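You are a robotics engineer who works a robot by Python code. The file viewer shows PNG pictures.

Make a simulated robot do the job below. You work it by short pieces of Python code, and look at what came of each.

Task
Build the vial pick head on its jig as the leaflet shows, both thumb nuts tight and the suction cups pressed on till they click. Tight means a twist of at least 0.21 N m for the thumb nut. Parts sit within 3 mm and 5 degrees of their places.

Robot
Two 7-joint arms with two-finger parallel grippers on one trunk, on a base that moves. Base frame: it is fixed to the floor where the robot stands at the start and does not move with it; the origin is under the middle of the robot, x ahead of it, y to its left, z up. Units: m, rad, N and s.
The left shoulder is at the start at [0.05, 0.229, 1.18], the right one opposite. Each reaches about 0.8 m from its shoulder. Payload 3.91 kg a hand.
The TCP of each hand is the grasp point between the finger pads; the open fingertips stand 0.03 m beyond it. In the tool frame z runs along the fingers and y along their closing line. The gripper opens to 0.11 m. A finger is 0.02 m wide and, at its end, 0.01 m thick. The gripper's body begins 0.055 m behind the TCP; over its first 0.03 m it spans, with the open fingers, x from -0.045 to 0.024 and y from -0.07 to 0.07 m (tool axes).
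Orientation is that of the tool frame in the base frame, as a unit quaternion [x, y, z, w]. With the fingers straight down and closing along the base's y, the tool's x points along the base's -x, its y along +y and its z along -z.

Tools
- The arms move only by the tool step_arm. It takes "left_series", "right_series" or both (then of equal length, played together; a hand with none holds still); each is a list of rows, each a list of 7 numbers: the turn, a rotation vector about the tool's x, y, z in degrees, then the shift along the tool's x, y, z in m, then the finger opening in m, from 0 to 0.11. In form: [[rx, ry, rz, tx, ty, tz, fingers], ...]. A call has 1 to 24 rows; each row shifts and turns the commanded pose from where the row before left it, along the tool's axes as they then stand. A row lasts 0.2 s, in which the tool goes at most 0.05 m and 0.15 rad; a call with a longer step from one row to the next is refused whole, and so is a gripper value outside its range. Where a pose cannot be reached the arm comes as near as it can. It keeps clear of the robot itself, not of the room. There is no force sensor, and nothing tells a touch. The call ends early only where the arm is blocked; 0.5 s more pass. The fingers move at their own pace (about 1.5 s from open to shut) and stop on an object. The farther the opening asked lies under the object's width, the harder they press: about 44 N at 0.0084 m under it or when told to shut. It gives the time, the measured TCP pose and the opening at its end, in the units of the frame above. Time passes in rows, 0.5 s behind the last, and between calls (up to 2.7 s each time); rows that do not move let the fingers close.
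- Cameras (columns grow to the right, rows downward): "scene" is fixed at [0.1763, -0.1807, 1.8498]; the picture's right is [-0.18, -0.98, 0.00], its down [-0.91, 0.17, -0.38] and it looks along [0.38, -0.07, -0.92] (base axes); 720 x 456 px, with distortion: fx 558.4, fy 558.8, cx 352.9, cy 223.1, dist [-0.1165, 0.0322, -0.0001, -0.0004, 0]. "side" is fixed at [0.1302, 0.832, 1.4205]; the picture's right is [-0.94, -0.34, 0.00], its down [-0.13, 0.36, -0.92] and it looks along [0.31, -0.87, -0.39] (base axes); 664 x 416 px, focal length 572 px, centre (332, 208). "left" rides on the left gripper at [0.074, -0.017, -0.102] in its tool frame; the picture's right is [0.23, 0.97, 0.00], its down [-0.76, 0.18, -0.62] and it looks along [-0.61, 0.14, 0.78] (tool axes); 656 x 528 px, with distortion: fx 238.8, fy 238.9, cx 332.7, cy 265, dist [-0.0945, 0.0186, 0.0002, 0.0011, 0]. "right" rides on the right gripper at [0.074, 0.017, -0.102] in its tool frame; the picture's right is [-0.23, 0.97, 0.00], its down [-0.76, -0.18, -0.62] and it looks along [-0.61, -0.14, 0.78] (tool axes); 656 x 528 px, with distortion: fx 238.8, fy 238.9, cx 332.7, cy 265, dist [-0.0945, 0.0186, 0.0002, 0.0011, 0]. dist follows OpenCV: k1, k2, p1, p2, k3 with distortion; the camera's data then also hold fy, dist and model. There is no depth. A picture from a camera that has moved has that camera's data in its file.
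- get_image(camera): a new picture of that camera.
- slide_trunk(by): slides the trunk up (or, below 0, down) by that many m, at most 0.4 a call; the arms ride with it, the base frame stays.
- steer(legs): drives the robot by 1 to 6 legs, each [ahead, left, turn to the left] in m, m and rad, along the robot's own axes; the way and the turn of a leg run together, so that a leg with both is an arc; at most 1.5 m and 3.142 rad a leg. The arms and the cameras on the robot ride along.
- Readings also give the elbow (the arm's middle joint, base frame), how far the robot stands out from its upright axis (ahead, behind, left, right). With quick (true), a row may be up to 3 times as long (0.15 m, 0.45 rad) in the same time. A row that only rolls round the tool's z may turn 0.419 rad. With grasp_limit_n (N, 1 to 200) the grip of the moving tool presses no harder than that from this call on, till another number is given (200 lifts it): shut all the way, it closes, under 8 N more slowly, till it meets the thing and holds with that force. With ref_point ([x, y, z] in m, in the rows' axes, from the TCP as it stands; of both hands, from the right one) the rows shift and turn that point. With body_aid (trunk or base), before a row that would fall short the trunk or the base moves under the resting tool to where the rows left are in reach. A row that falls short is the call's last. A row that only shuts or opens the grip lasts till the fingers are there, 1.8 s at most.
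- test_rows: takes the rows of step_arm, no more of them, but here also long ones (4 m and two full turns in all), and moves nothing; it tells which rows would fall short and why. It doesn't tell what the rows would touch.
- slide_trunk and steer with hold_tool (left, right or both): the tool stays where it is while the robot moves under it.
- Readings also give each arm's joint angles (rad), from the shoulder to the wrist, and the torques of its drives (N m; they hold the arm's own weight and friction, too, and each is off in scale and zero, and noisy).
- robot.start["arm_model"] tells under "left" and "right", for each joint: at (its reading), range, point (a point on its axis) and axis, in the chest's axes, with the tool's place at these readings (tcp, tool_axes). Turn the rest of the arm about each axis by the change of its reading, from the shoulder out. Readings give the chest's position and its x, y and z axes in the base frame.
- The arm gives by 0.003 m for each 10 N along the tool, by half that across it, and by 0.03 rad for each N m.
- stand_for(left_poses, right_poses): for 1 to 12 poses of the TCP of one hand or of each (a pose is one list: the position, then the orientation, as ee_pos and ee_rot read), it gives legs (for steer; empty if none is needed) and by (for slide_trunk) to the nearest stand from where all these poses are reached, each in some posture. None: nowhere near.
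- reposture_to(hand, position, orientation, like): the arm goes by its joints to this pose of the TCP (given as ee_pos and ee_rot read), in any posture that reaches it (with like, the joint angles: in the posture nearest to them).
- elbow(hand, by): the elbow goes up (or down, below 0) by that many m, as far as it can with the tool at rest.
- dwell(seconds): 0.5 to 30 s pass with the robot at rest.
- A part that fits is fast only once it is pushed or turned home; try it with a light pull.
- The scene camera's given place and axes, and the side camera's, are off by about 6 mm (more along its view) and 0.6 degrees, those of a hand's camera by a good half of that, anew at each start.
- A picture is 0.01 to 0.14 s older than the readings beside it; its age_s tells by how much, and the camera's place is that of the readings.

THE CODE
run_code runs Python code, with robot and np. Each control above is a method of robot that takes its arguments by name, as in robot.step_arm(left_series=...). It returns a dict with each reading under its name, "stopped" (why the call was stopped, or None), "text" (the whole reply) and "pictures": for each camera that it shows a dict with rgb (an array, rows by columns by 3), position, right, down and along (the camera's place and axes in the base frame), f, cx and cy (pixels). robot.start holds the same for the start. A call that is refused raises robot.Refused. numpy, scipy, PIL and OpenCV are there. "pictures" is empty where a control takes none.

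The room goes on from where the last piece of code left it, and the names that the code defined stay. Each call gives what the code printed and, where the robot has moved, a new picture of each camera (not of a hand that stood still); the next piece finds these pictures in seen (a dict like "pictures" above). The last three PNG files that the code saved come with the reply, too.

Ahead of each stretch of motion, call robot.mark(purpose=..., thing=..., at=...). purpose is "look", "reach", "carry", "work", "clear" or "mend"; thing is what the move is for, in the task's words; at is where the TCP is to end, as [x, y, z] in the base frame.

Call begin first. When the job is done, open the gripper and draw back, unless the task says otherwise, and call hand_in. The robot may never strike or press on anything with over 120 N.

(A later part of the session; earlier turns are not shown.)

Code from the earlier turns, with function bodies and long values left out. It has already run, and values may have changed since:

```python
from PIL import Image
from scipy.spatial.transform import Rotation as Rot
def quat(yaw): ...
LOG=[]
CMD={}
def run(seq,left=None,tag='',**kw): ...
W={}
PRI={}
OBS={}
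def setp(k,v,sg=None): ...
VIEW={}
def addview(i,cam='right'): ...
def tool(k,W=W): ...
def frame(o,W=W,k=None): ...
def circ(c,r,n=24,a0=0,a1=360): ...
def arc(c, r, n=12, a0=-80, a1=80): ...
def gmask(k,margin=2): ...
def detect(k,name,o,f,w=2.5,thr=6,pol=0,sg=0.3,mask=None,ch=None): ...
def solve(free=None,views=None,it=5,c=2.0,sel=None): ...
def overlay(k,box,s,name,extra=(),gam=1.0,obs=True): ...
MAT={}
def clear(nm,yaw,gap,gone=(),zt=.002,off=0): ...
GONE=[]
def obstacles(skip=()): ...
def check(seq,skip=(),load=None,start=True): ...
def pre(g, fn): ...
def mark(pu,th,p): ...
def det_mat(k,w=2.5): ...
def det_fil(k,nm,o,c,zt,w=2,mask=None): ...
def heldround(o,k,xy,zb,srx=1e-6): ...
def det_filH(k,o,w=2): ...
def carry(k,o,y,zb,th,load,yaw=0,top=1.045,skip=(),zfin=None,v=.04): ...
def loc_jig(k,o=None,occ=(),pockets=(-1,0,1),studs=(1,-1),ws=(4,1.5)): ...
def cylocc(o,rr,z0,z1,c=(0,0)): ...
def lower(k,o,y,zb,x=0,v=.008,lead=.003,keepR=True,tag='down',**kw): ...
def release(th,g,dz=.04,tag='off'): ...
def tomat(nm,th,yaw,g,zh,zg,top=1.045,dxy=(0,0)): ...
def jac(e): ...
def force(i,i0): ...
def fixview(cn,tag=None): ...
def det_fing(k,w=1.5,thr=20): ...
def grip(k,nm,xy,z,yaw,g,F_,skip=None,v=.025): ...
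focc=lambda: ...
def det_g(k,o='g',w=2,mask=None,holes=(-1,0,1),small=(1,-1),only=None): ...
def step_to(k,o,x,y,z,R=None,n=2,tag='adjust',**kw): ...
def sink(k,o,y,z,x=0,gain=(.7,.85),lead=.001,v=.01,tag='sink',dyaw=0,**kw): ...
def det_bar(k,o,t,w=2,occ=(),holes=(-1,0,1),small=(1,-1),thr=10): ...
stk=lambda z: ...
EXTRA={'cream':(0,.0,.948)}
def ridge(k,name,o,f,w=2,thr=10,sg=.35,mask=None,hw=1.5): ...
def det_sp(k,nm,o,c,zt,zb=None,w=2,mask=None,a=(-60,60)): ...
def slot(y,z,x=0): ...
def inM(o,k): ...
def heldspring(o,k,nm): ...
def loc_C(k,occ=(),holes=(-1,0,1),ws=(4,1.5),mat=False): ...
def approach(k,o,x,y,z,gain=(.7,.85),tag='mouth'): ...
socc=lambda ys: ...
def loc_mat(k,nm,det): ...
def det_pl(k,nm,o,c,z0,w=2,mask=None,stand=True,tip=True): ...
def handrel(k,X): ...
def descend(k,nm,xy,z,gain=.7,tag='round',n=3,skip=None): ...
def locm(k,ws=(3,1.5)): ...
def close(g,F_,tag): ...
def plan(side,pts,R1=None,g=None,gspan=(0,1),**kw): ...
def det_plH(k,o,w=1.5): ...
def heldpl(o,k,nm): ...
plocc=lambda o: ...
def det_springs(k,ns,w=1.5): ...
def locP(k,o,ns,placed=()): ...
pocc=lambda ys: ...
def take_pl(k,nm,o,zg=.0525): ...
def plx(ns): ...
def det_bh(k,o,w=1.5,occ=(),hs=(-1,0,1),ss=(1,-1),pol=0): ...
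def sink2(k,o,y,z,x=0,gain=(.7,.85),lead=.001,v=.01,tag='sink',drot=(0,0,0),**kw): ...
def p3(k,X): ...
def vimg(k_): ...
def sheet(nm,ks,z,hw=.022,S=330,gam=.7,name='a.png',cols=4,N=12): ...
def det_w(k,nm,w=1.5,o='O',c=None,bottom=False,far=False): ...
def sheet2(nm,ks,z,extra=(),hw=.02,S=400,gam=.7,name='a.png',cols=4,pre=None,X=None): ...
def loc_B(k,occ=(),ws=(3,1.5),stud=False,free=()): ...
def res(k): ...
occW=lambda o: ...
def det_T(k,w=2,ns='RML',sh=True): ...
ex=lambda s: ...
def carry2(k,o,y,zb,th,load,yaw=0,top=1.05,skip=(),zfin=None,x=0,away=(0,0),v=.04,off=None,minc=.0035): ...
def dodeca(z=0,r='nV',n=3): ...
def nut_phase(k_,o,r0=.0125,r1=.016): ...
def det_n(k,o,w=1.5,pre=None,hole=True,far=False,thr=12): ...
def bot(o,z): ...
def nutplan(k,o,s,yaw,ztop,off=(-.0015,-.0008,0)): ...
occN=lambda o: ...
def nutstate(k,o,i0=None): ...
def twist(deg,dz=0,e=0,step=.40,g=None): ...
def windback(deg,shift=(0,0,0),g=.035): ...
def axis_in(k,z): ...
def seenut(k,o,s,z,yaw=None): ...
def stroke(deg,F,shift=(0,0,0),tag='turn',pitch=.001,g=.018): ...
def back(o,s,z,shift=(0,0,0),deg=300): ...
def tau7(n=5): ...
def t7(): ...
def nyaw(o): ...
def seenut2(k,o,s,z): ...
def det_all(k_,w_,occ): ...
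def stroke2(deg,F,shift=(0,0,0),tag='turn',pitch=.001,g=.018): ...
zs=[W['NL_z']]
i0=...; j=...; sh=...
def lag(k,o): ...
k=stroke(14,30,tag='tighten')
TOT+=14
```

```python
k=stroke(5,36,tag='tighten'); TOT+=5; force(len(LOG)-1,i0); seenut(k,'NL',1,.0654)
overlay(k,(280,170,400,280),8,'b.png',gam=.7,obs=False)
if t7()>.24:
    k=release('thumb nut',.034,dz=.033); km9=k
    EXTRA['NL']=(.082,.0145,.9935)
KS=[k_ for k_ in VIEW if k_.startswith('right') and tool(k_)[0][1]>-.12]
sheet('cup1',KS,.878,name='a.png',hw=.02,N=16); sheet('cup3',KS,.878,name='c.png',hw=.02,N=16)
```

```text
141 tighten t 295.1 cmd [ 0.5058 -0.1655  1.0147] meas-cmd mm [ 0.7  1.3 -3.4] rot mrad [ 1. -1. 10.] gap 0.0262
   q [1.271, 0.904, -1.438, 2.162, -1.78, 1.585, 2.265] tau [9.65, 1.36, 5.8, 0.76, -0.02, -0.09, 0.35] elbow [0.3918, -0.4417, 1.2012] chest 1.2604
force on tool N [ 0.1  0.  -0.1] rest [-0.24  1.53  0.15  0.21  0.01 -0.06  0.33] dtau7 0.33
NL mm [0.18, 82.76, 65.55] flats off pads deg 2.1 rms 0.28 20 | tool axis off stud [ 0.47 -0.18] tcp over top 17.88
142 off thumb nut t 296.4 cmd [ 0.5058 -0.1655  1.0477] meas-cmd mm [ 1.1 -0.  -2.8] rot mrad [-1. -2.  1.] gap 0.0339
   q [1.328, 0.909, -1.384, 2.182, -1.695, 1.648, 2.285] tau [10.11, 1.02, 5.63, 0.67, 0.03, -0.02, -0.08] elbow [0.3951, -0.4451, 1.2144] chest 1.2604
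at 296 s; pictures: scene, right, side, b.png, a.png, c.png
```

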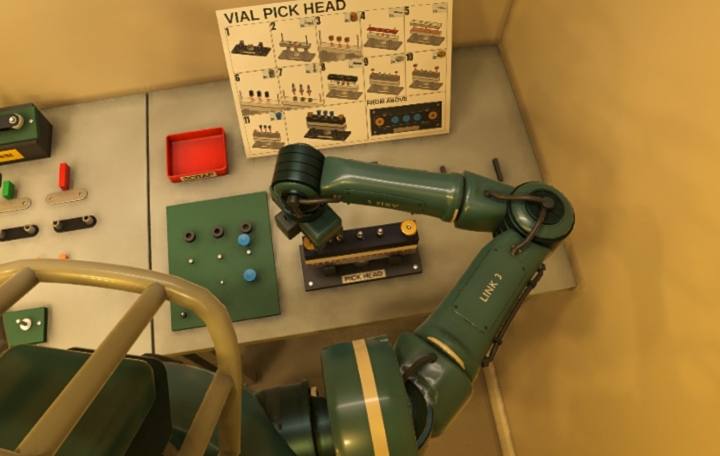

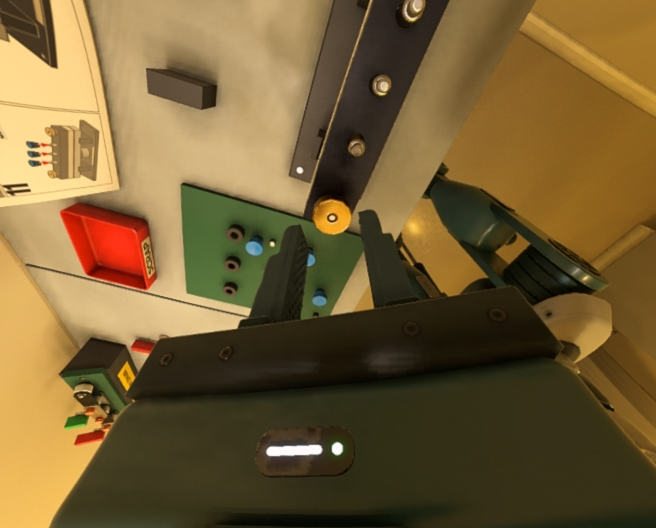

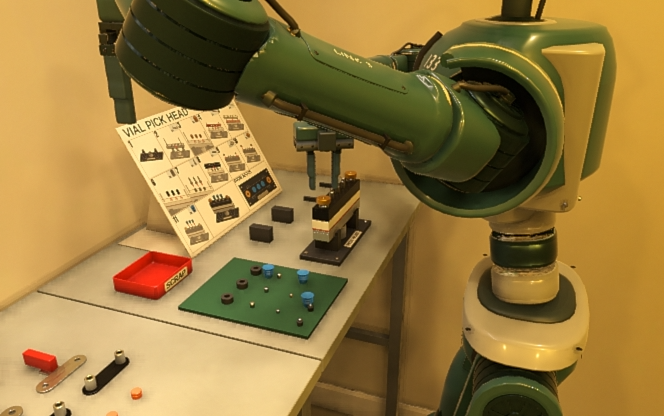

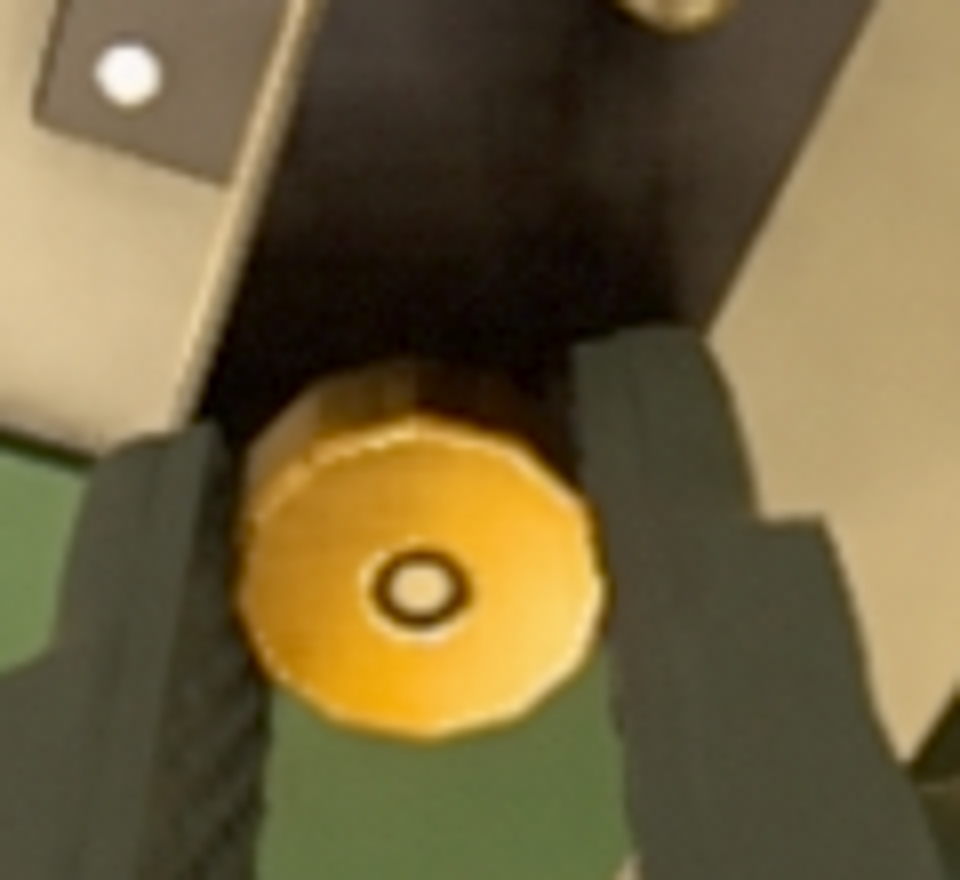

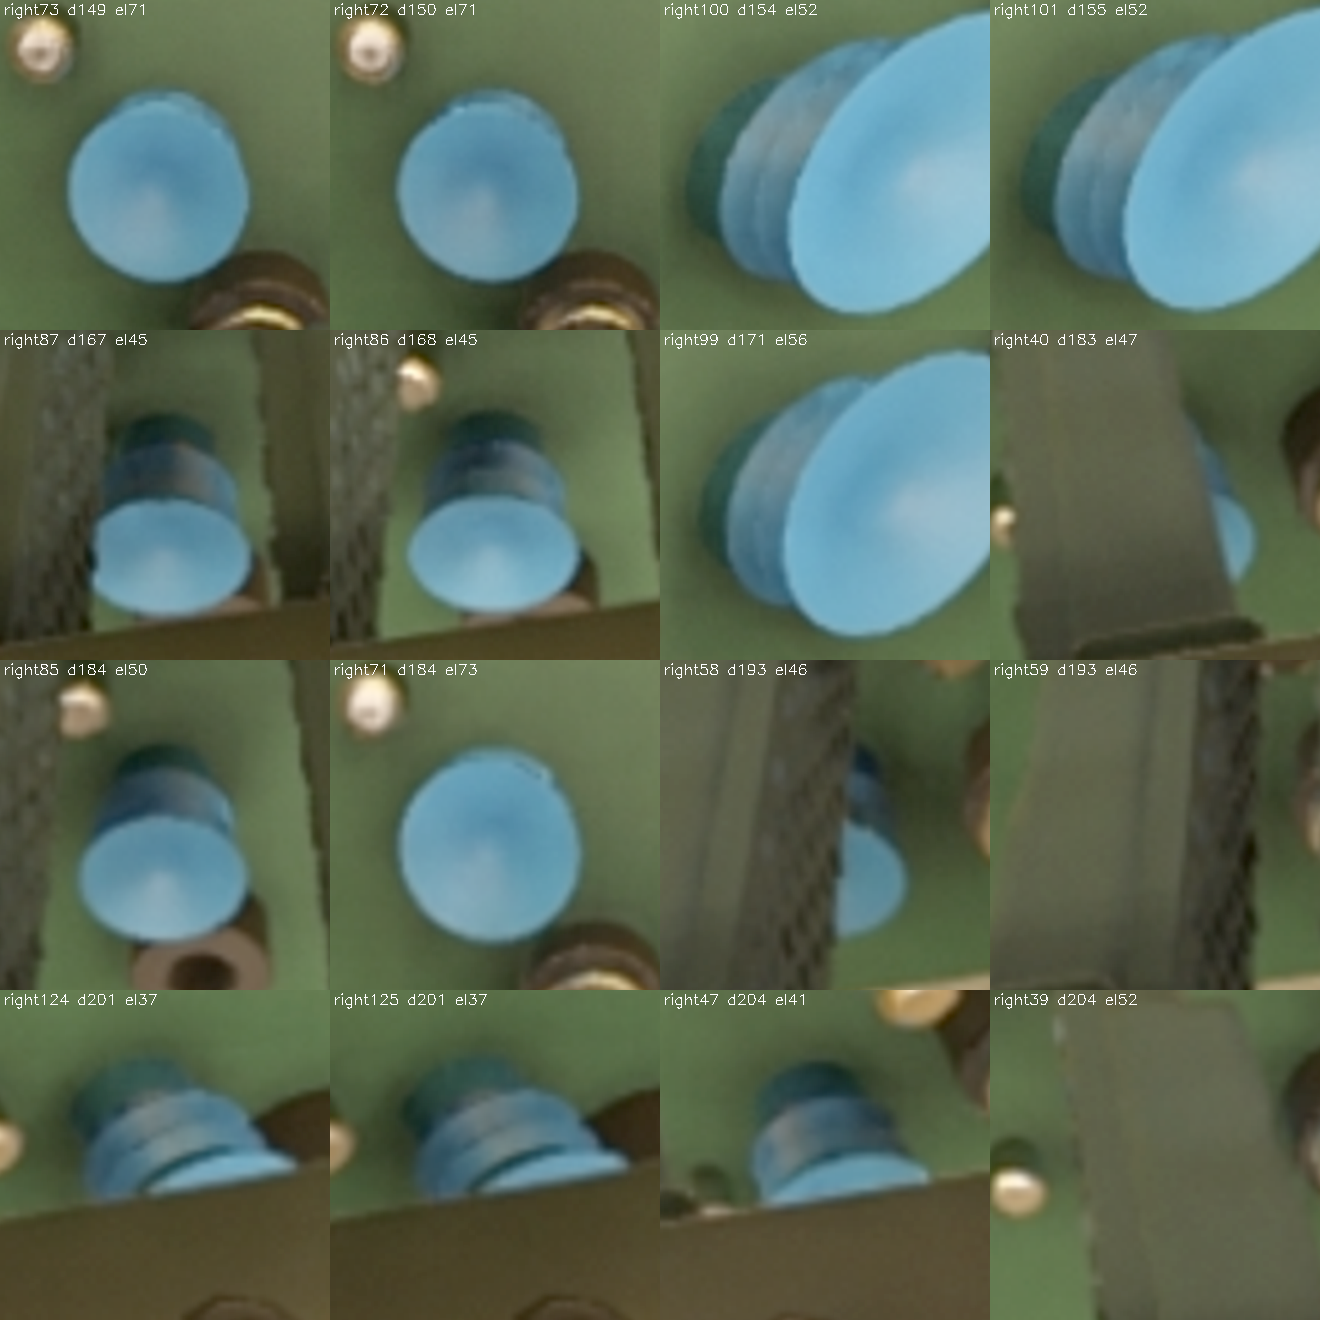

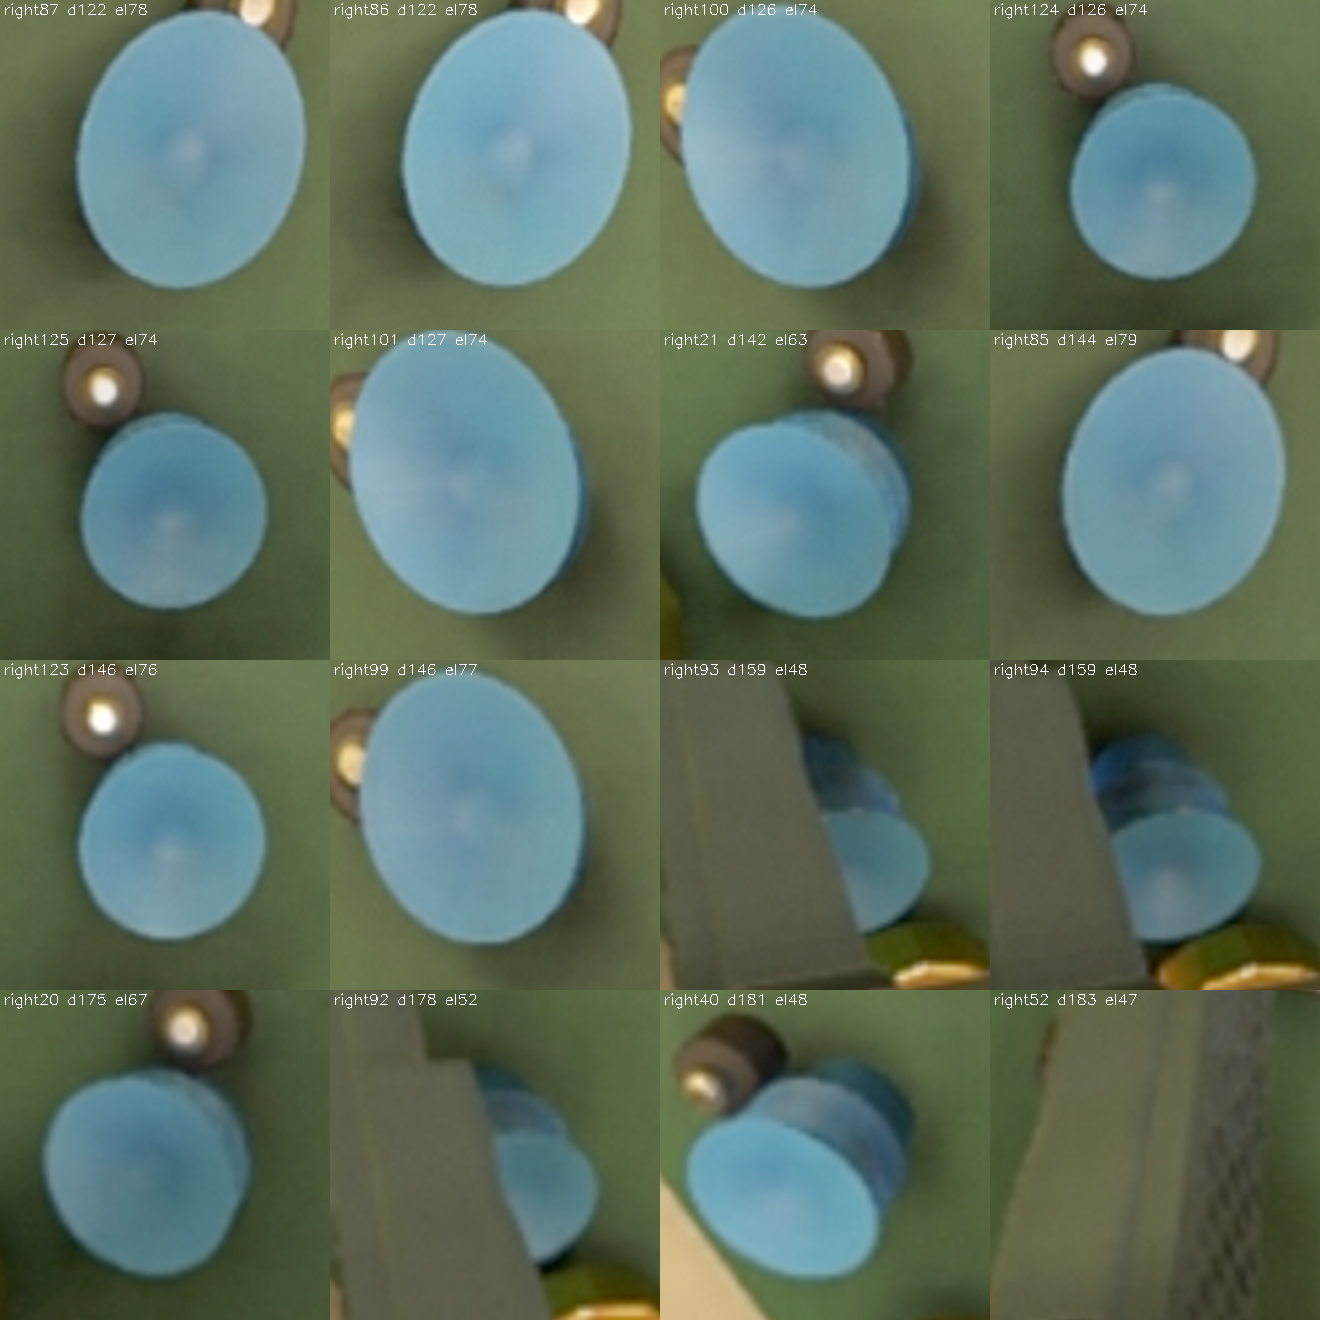

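```python
setp('qR',.0108,.002); setp('qH',.0228,.003)
for nm in ('cup1','cup2','cup3'): setp(nm+'_x',MAT[nm]['p'][0],.003); setp(nm+'_y',MAT[nm]['p'][1],.003)
print([ (n_, VIEW['right85']['f'].shape, VIEW['right85']['f'].dtype) for n_ in 'a'])
def det_q(k,nm,w=1.5,o='O',c=None,thr=10):
    c=c or (nm+'_x',nm+'_y','mat_z+qH'); m=gmask(k,1)
    return detect(k,nm+'r',o,circ(c,'qR',32),w,mask=m,thr=thr,pol=1)
VQ={'cup1':['right71','right73','right85','right86','right99','right100','right123'],'cup2':['right85','right86','right99','right100','right71','right73','right20','right21'],'cup3':['right85','right86','right99','right100','right123','right124','right21','right40']}
for w_ in (3,1.5,1.2):
    for nm,ks in VQ.items(): n=[det_q(k_,nm,w_) for k_ in ks]
    solve(['cup1_','cup2_','cup3_','qR','qH'],sel=lambda kk:kk[1][:3]=='cup')
    print({n_:round(W[n_]*1e3,2) for n_ in W if n_[:3]=='cup' or n_ in('qR','qH')})
prof=lambda nm:[('O',arc((nm+'_x',nm+'_y',f'mat_z+{z}'),r_,12,-90,90)) for z,r_ in ((0,.0075),(.011,.0097),(.0155,.0097))]
sheet2('cup1',['right85','right86','right99','right100','right123','right124','right47','right73'],.879,prof('cup1'),hw=.022,S=330,name='a.png',gam=.6)
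sheet2('cup2',VQ['cup2'],.879,prof('cup2'),hw=.022,S=330,name='b.png',gam=.6)
im=np.hstack([np.array(Image.fromarray(vimg('right142')).crop((0,105,120,205)).resize((720,600),Image.LANCZOS).rotate(-90,expand=True).resize((600,720))),np.array(Image.fromarray(vimg('right123')).crop((550,290,656,417)).resize((600,720),Image.LANCZOS))])
Image.fromarray(im).save('c.png')
```

```text
[('a', (528, 656, 3), dtype('float32'))]
{'qR': np.float64(11.02), 'qH': np.float64(22.56), 'cup1_x': np.float64(572.45), 'cup1_y': np.float64(-38.86), 'cup2_x': np.float64(501.8), 'cup2_y': np.float64(-42.08), 'cup3_x': np.float64(463.34), 'cup3_y': np.float64(30.34)}
{'qR': np.float64(11.02), 'qH': np.float64(22.56), 'cup1_x': np.float64(572.45), 'cup1_y': np.float64(-38.86), 'cup2_x': np.float64(501.8), 'cup2_y': np.float64(-42.08), 'cup3_x': np.float64(463.34), 'cup3_y': np.float64(30.34)}
{'qR': np.float64(11.01), 'qH': np.float64(22.56), 'cup1_x': np.float64(572.45), 'cup1_y': np.float64(-38.86), 'cup2_x': np.float64(501.81), 'cup2_y': np.float64(-42.09), 'cup3_x': np.float64(463.34), 'cup3_y': np.float64(30.34)}
at 296 s; pictures: a.png, b.png, c.png
```

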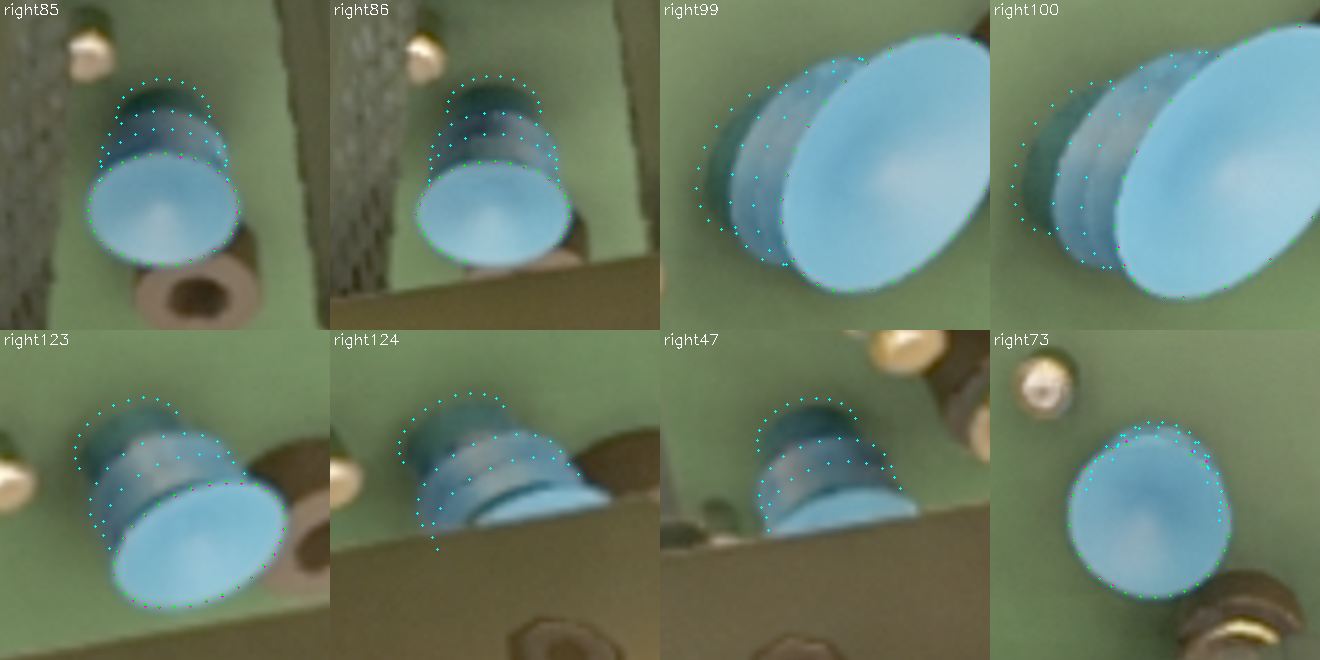

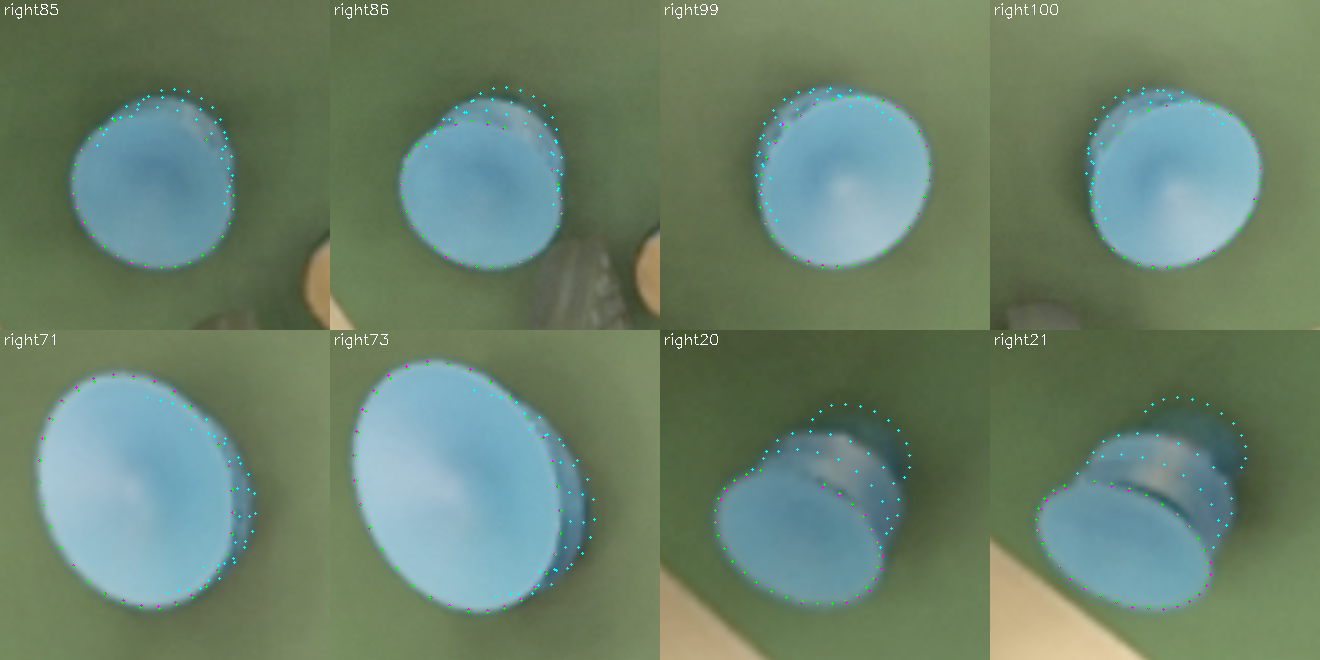

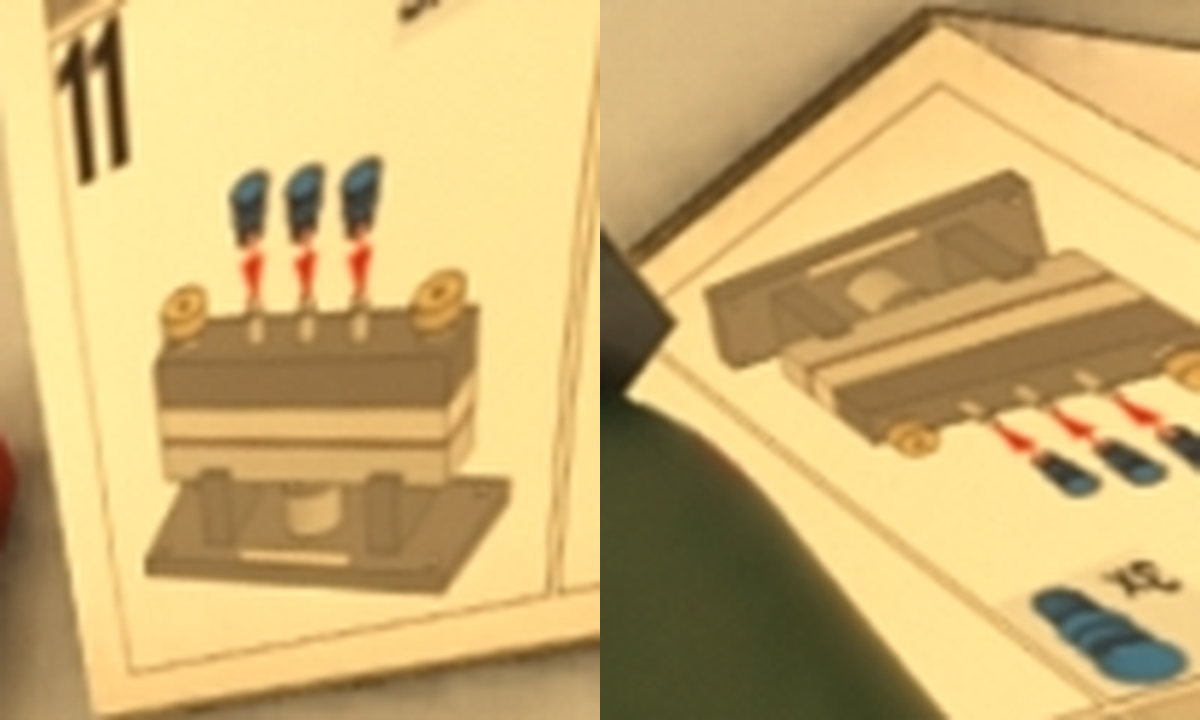

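```python
for nm in ('cup1','cup2','cup3'): MAT[nm]['p']=np.array([W[nm+'_x'],W[nm+'_y']]); MAT[nm]['r']=.011
nutocc=lambda:cylocc('M',.0155,.05,.066,(0,-.082))+cylocc('M',.0155,.05,.066,(0,.082))
ks=['right139','right140','right141','right142']
for n_,s_ in (('M_x',.001),('M_y',.001),('M_yaw',.01)): PRI[n_]=(W[n_],s_)
for w_ in (2,1.2):
    for k_ in ks: det_all(k_,w_,nutocc())
    solve(['M_x','M_y','M_yaw']+[k_+'_' for k_ in ks],ks,sel=lambda kk:kk[1][0] in 'jb')
print({n_:round(W[n_]*1e3,2) for n_ in ('M_x','M_y','M_yaw')}); res('right142')
def plm(ns='RML'): return sum([[('M',circ((f'T{n_}_x',f'T{n_}_y','Tz'),'Tr',10)),('M',circ((f'T{n_}_x',f'T{n_}_y','Sz'),'Sr',16)),('B',circ((0,f'{"RML".index(n_)-1}*pY',0),'bR',20))] for n_ in ns],[])
p,R=frame('M')
for n_,f in zip('RML',('a.png','b.png','c.png')):
    kk=[k_ for k_ in ['right142','right141','right139','right137','right136','right135','right133','right131'] if 25<p3(k_,p+R@[0,W[f'T{n_}_y'],.06])[0]<630 and 15<p3(k_,p+R@[0,W[f'T{n_}_y'],.06])[1]<300]
    sheet2('zz',kk[:8],0,plm(n_),hw=.013,S=330,name=f,X=p+R@[0,W[f'T{n_}_y'],.06],gam=.7)
```

```text
{'M_x': np.float64(-0.48), 'M_y': np.float64(0.22), 'M_yaw': np.float64(-10.93)}
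[('jx+', 17, 0.1, 0.16), ('jy+', 3, -0.01, 0.14), ('js11', 10, 0.05, 0.07), ('bx+', 16, -0.06, 0.21), ('bx-', 15, -0.04, 0.35)]
at 296 s; pictures: a.png, b.png, c.png
```

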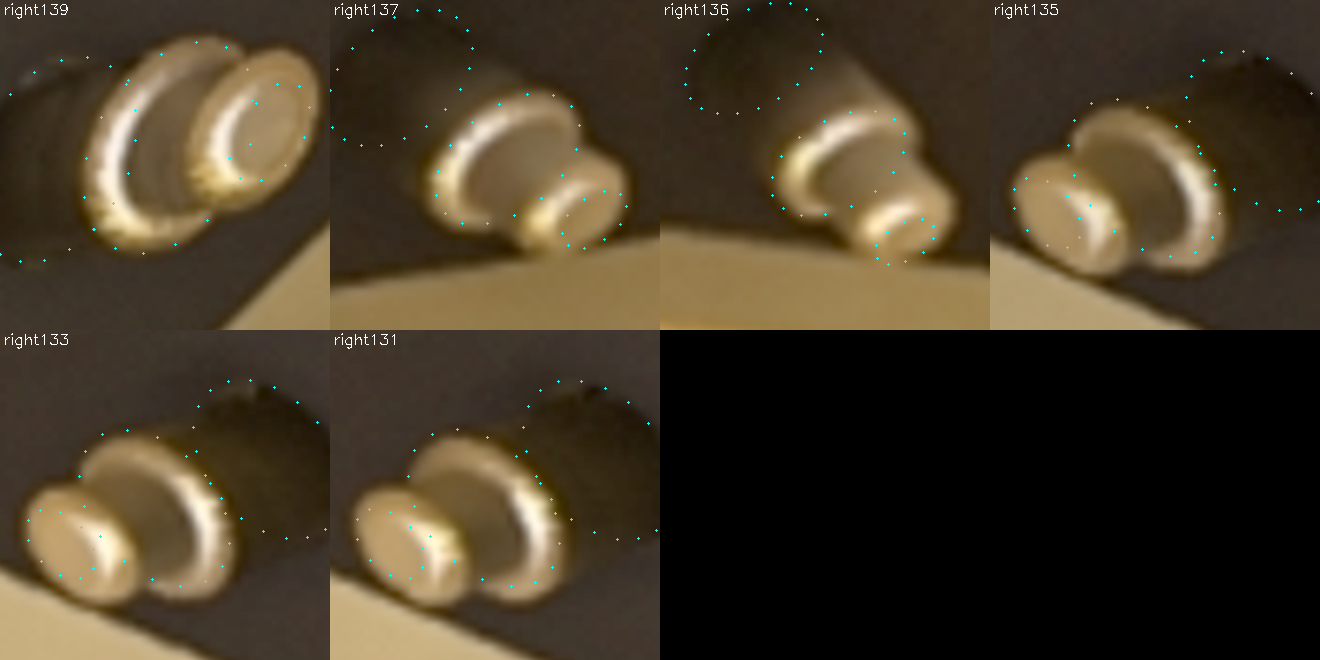

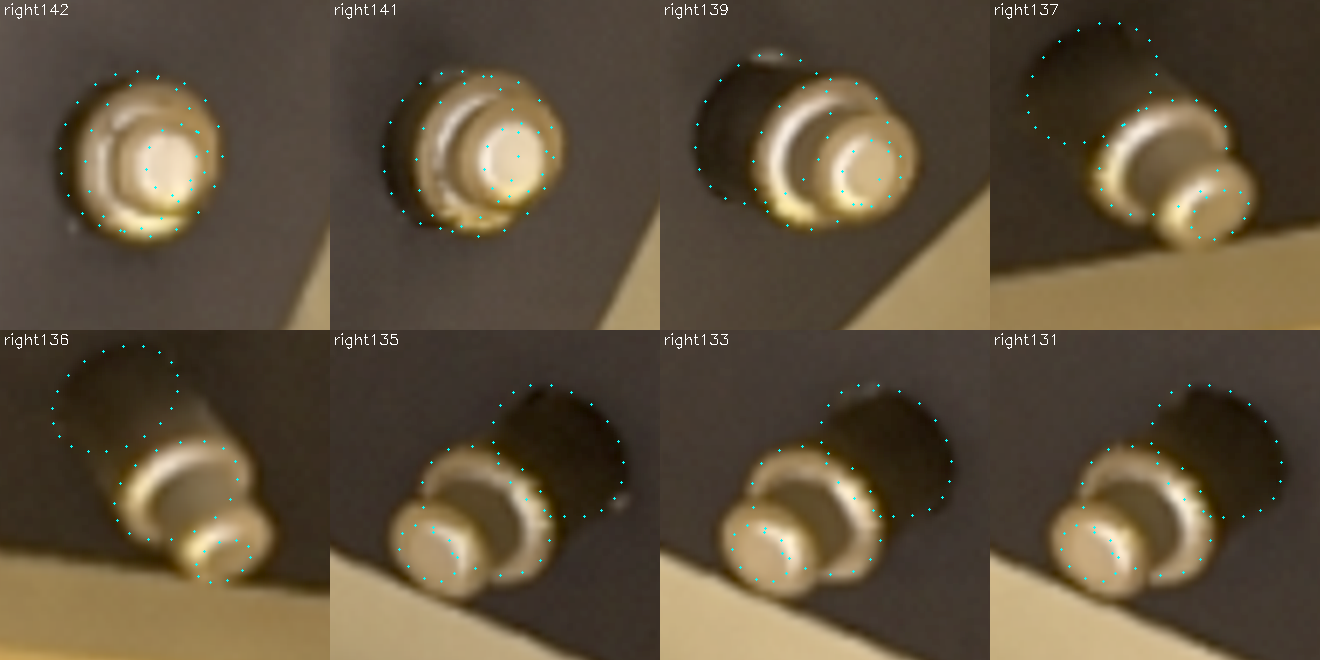

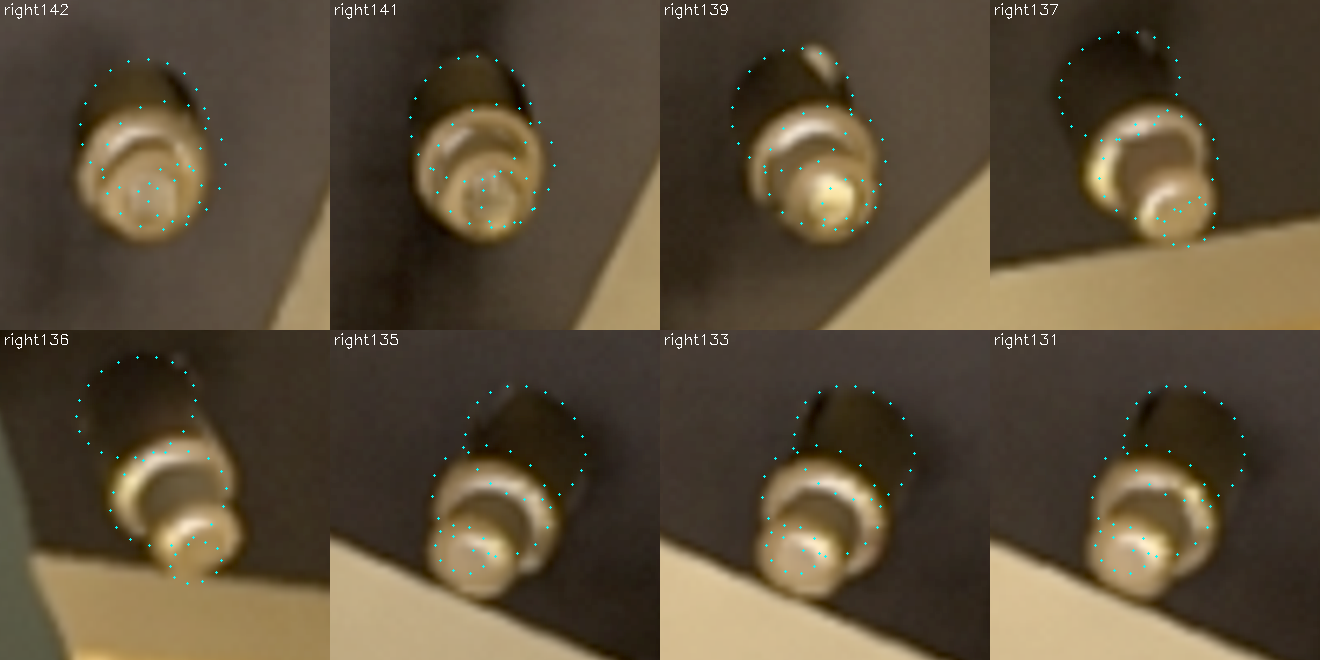

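```python
setp('Br',.0034,.0005); setp('Bz',.0686,.001); setp('Sr',.0049,.0005); setp('Sz',.0607,.001)
for n_,y in (('R',-1),('M',0),('L',1)): PRI['T'+n_+'_x']=(.0009,.001); PRI['T'+n_+'_y']=(y*.0341-.0001,.001)
for kk in [kk for kk in OBS if kk[1][:2]=='sT']: del OBS[kk]
def det_T(k,w=2,ns='RML',occ=()):
    VIEW[k]['occ']=list(occ); m=gmask(k,1); VIEW[k]['occ']=[]; n=0
    for n_ in ns:
        n+=detect(k,'sTb'+n_,'M',arc((f'T{n_}_x',f'T{n_}_y','Bz'),'Br',10,110,250),w,mask=m,thr=15,pol=1,sg=.4)
        n+=detect(k,'sTs'+n_,'M',arc((f'T{n_}_x',f'T{n_}_y','Sz'),'Sr',14,-100,100),w,mask=m,thr=15,pol=1,sg=.4)
    return n
ks2=['right135','right136','right137','right139','right141','right142']
for w_ in (2,1.2,1):
    for k_ in ks2:
        det_T(k_,w_)
        if w_==2: det_all(k_,1.5,nutocc())
    solve(['TR_','TM_','TL_','Br','Bz','Sr','Sz']+[k_+'_' for k_ in ks2],ks2,sel=lambda kk:kk[1][0] in 'jbs')
print({n_:round(W[n_]*1e3,2) for n_ in W if n_[:3] in('TR_','TM_','TL_') or n_ in('Br','Bz','Sr','Sz')})
for n_,f in zip('RML',('a.png','b.png','c.png')):
    kk=[k_ for k_ in ks2 if 25<p3(k_,p+R@[0,W[f'T{n_}_y'],.06])[0]<630 and 15<p3(k_,p+R@[0,W[f'T{n_}_y'],.06])[1]<300]
    sheet2('sT',kk[-4:],0,[('M',circ((f'T{n_}_x',f'T{n_}_y','Tz'),'Tr',10))],hw=.013,S=330,name=f,X=p+R@[0,W[f'T{n_}_y'],.06],gam=.7)
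for nm in ('cup1','cup2','cup3'): print(nm,[(y,clear(nm,y,.031,GONE,.005)) for y in range(-90,20,10)])
```

```text
{'TR_x': np.float64(1.05), 'TR_y': np.float64(-33.6), 'TM_x': np.float64(1.19), 'TM_y': np.float64(0.03), 'TL_x': np.float64(1.3), 'TL_y': np.float64(34.71), 'Sz': np.float64(61.5), 'Sr': np.float64(4.97), 'Br': np.float64(3.44), 'Bz': np.float64(68.57)}
cup1 [(-90, (np.float64(-4.5), 'ballB')), (-80, (np.float64(-4.5), 'ballB')), (-70, (np.float64(-4.5), 'ballB')), (-60, (np.float64(-4.5), 'ballB')), (-50, (np.float64(-4.5), 'ballB')), (-40, (np.float64(-2.5), 'ballB')), (-30, (np.float64(0.4), 'ballB')), (-20, (np.float64(3.6), 'ballB')), (-10, (np.float64(6.8), 'ballB')), (0, (9, '')), (10, (9, ''))]
cup2 [(-90, (9, '')), (-80, (9, '')), (-70, (9, '')), (-60, (9, '')), (-50, (9, '')), (-40, (9, '')), (-30, (9, '')), (-20, (9, '')), (-10, (9, '')), (0, (9, '')), (10, (9, ''))]
cup3 [(-90, (np.float64(-0.5), 'pinB')), (-80, (np.float64(1.8), 'pinB')), (-70, (np.float64(4.4), 'pinB')), (-60, (np.float64(7.0), 'pinB')), (-50, (9, '')), (-40, (9, '')), (-30, (np.float64(6.6), 'pinB')), (-20, (np.float64(3.9), 'pinB')), (-10, (np.float64(1.4), 'pinB')), (0, (np.float64(-0.8), 'pinB')), (10, (np.float64(-2.5), 'pinB'))]
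at 296 s; pictures: a.png, b.png, c.png
```

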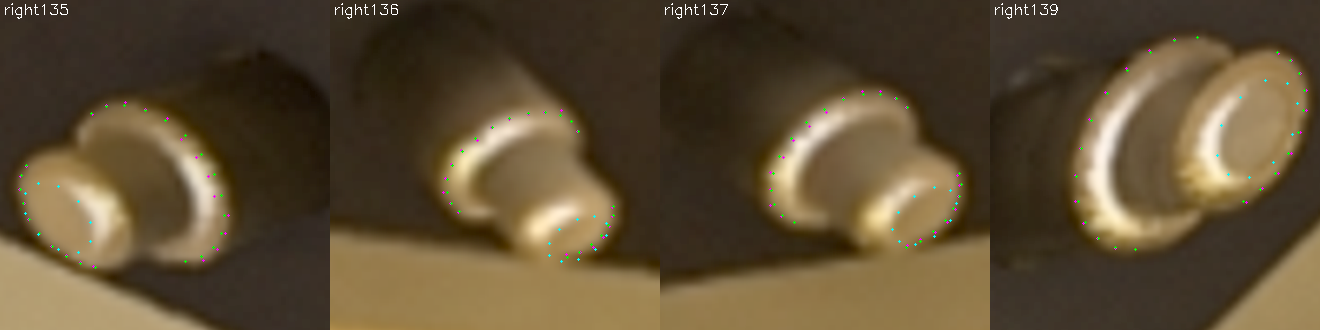

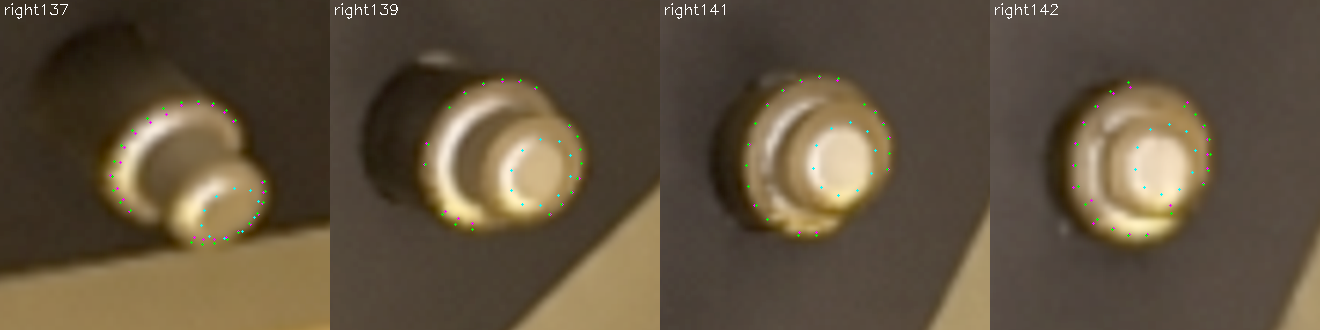

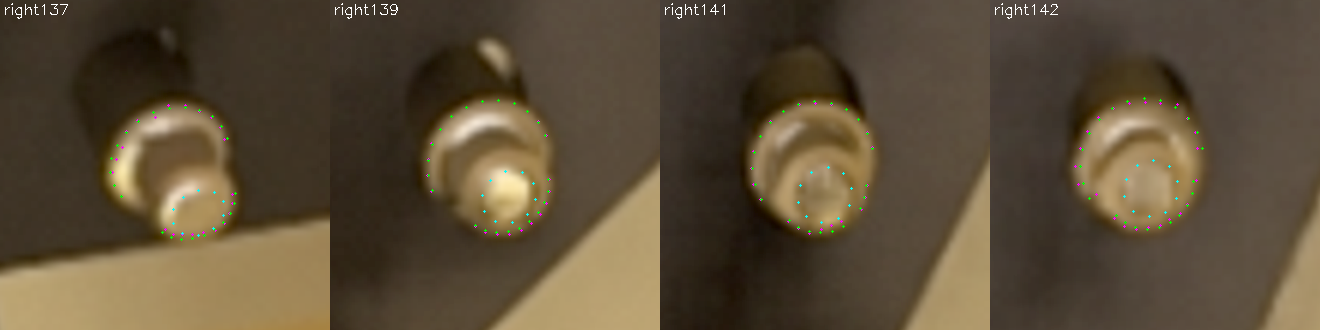

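```python
R_=CMD['right'][1]; ycur=np.degrees(np.arctan2(R_[1,0],R_[0,0])); print(ycur)
yq=-58
k=tomat('cup2','suction cup',yq,.034,.926,.9026,top=1.052); kq0=k
print(loc_mat(k,'cup2',lambda k_,w_:det_q(k_,'cup2',w_)))
solve([k+'_'],[k]); X=np.r_[W['cup2_x'],W['cup2_y'],W['mat_z']]; print('cup foot from tcp',handrel(k,X)*1e3, tool(k)[0], Rot.from_matrix(tool(k)[1]@quat(yq).T).as_rotvec()*1e3); res(k)
overlay(k,(270,170,400,290),8,'a.png',gam=.7)
```

```text
-58.99993916952846
rows 8 nearest: [('cup2', 7.4, 7), ('NL', 13.1, 7), ('PL', 104.6, 0), ('PM', 129.0, 0)]
143 over cup2 t 298.4 cmd [ 0.5026 -0.0413  0.9257] meas-cmd mm [-0.   0.9 -2.9] rot mrad [-1.  3. -7.] gap 0.0339
   q [1.152, 0.478, -1.595, 1.918, -1.991, 1.497, 2.484] tau [11.3, -0.28, 5.75, 2.61, -0.1, -0.05, -0.02] elbow [0.4525, -0.3345, 1.1467] chest 1.2586
cup2 points 32 rms px 0.12
True
cup foot from tcp [  0.1759  -0.3871 -55.3925] [ 0.5023 -0.0423  0.9218] [-1.0911  2.2743 -6.1458]
[('ax+', 20, 0.02, 0.08), ('ax-', 6, -0.11, 0.03), ('ay+', 9, 0.03, 0.06), ('ay-', 18, -0.05, 0.08), ('cup2r', 32, 0.01, 0.09)]
at 298 s; pictures: scene, right, side, a.png
```

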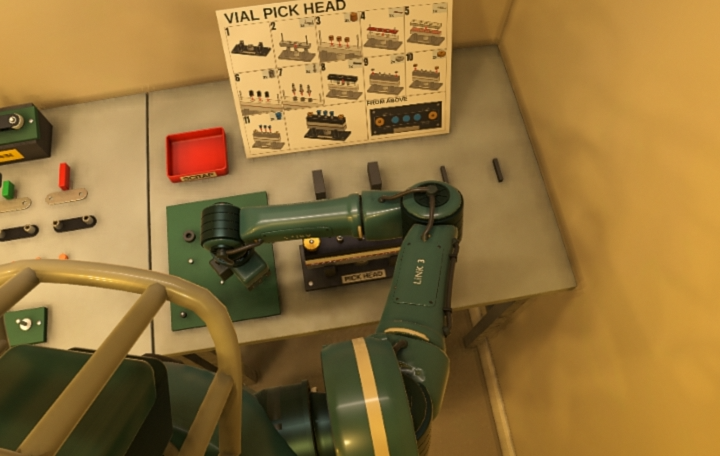

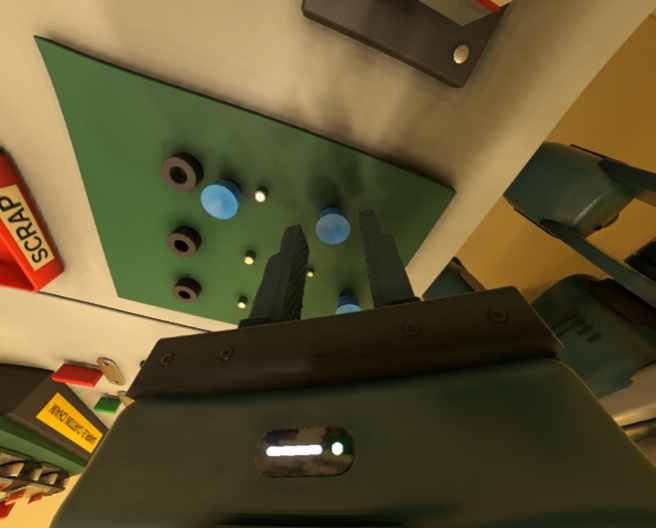

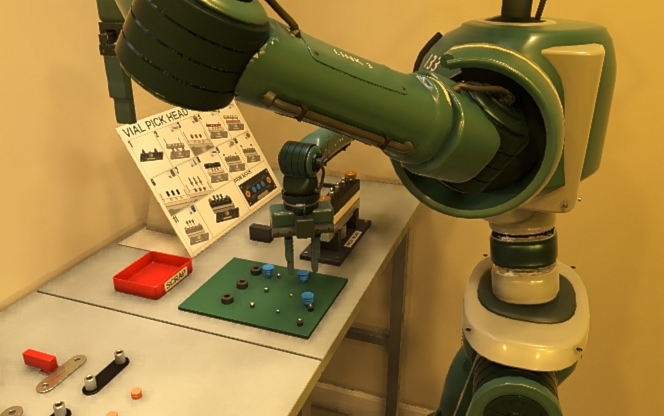

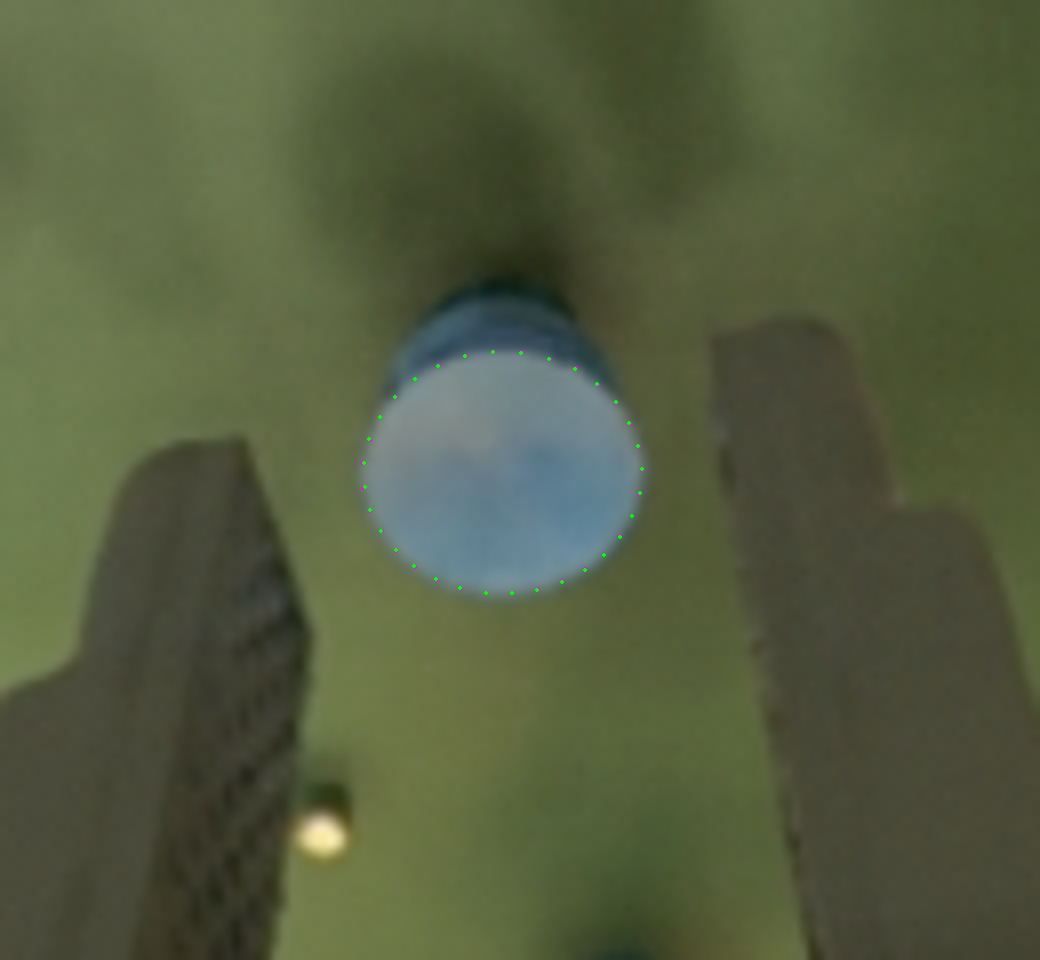

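```python
def pickcup(k,nm,o,F=30):
    X=np.r_[W[nm+'_x'],W[nm+'_y'],W['mat_z']]
    k=descend(k,nm,X[:2],W['mat_z']+.036,gain=.6,n=3)
    if k is None: return None
    loc_mat(k,nm,lambda k_,w_:det_q(k_,nm,w_)); solve([k+'_'],[k]); h=handrel(k,X); print('cup foot from tcp',h*1e3)
    if abs(h[0])>.002 or abs(h[1])>.0018 or not -.039<h[2]<-.033: print('not closed'); return k
    k=close(.012,F,'grip '+nm); locm(k); heldround(o,k,X[:2],W['mat_z'])
    for w_ in (2.5,1.2): det_q(k,'qh',w_,o=o,c=(0,0,'qH')); solve([o+'_'],[k],sel=lambda kk:kk[1][:2]=='qh')
    print({n_:round(W[n_]*1e3,2) for n_ in W if n_.startswith(o+'_')}); res(k); return k
qprof=lambda o:[(o,arc((0,0,z),r_,12,-90,90)) for z,r_ in ((0.001,.007),(.011,.0097),(.0155,.0097))]
k=pickcup(k,'cup2','q2H'); kq1=k
overlay(k,(280,190,390,290),9,'a.png',gam=.7,extra=qprof('q2H') if 'q2H_x' in W else ())
```

```text
shift mm [ -0.29   0.11 -19.39]
rows 3 nearest: [('NL', 4.7, 1), ('ballB', 17.8, 2), ('cup1', 25.4, 2)]
144 round cup2 t 299.4 cmd [ 0.5023 -0.0412  0.9063] meas-cmd mm [ 0.2  2.4 -2.6] rot mrad [-1.  3. -7.] gap 0.0339
   q [1.121, 0.466, -1.616, 1.881, -2.03, 1.464, 2.47] tau [11.16, 0.16, 5.59, 2.37, -0.1, -0.05, -0.02] elbow [0.4481, -0.333, 1.1344] chest 1.2586
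cup2 points 32 rms px 0.11
cup foot from tcp [  1.4199   0.9746 -35.8422]
145 grip cup2 t 300.9 cmd [ 0.5023 -0.0412  0.9063] meas-cmd mm [ 0.9  1.1 -2. ] rot mrad [-3. -5.  2.] gap 0.019
   q [1.122, 0.468, -1.618, 1.887, -2.037, 1.468, 2.468] tau [11.23, -0.36, 5.64, 2.21, -0.07, -0.02, -0.03] elbow [0.4481, -0.333, 1.1344] chest 1.2586
seat before closing mm [  1.76   0.08 -36.73]
{'q2H_x': np.float64(-0.02), 'q2H_y': np.float64(-0.03), 'q2H_z': np.float64(-36.81), 'q2H_yaw': 0.0, 'q2H_rx': -5.49, 'q2H_ry': 0.0}
[('ax+', 19, 0.01, 0.05), ('ax-', 8, -0.03, 0.07), ('ay+', 7, 0.04, 0.03), ('ay-', 17, -0.02, 0.09), ('qhr', 13, -0.11, 0.09)]
at 301 s; pictures: scene, right, side, a.png
```

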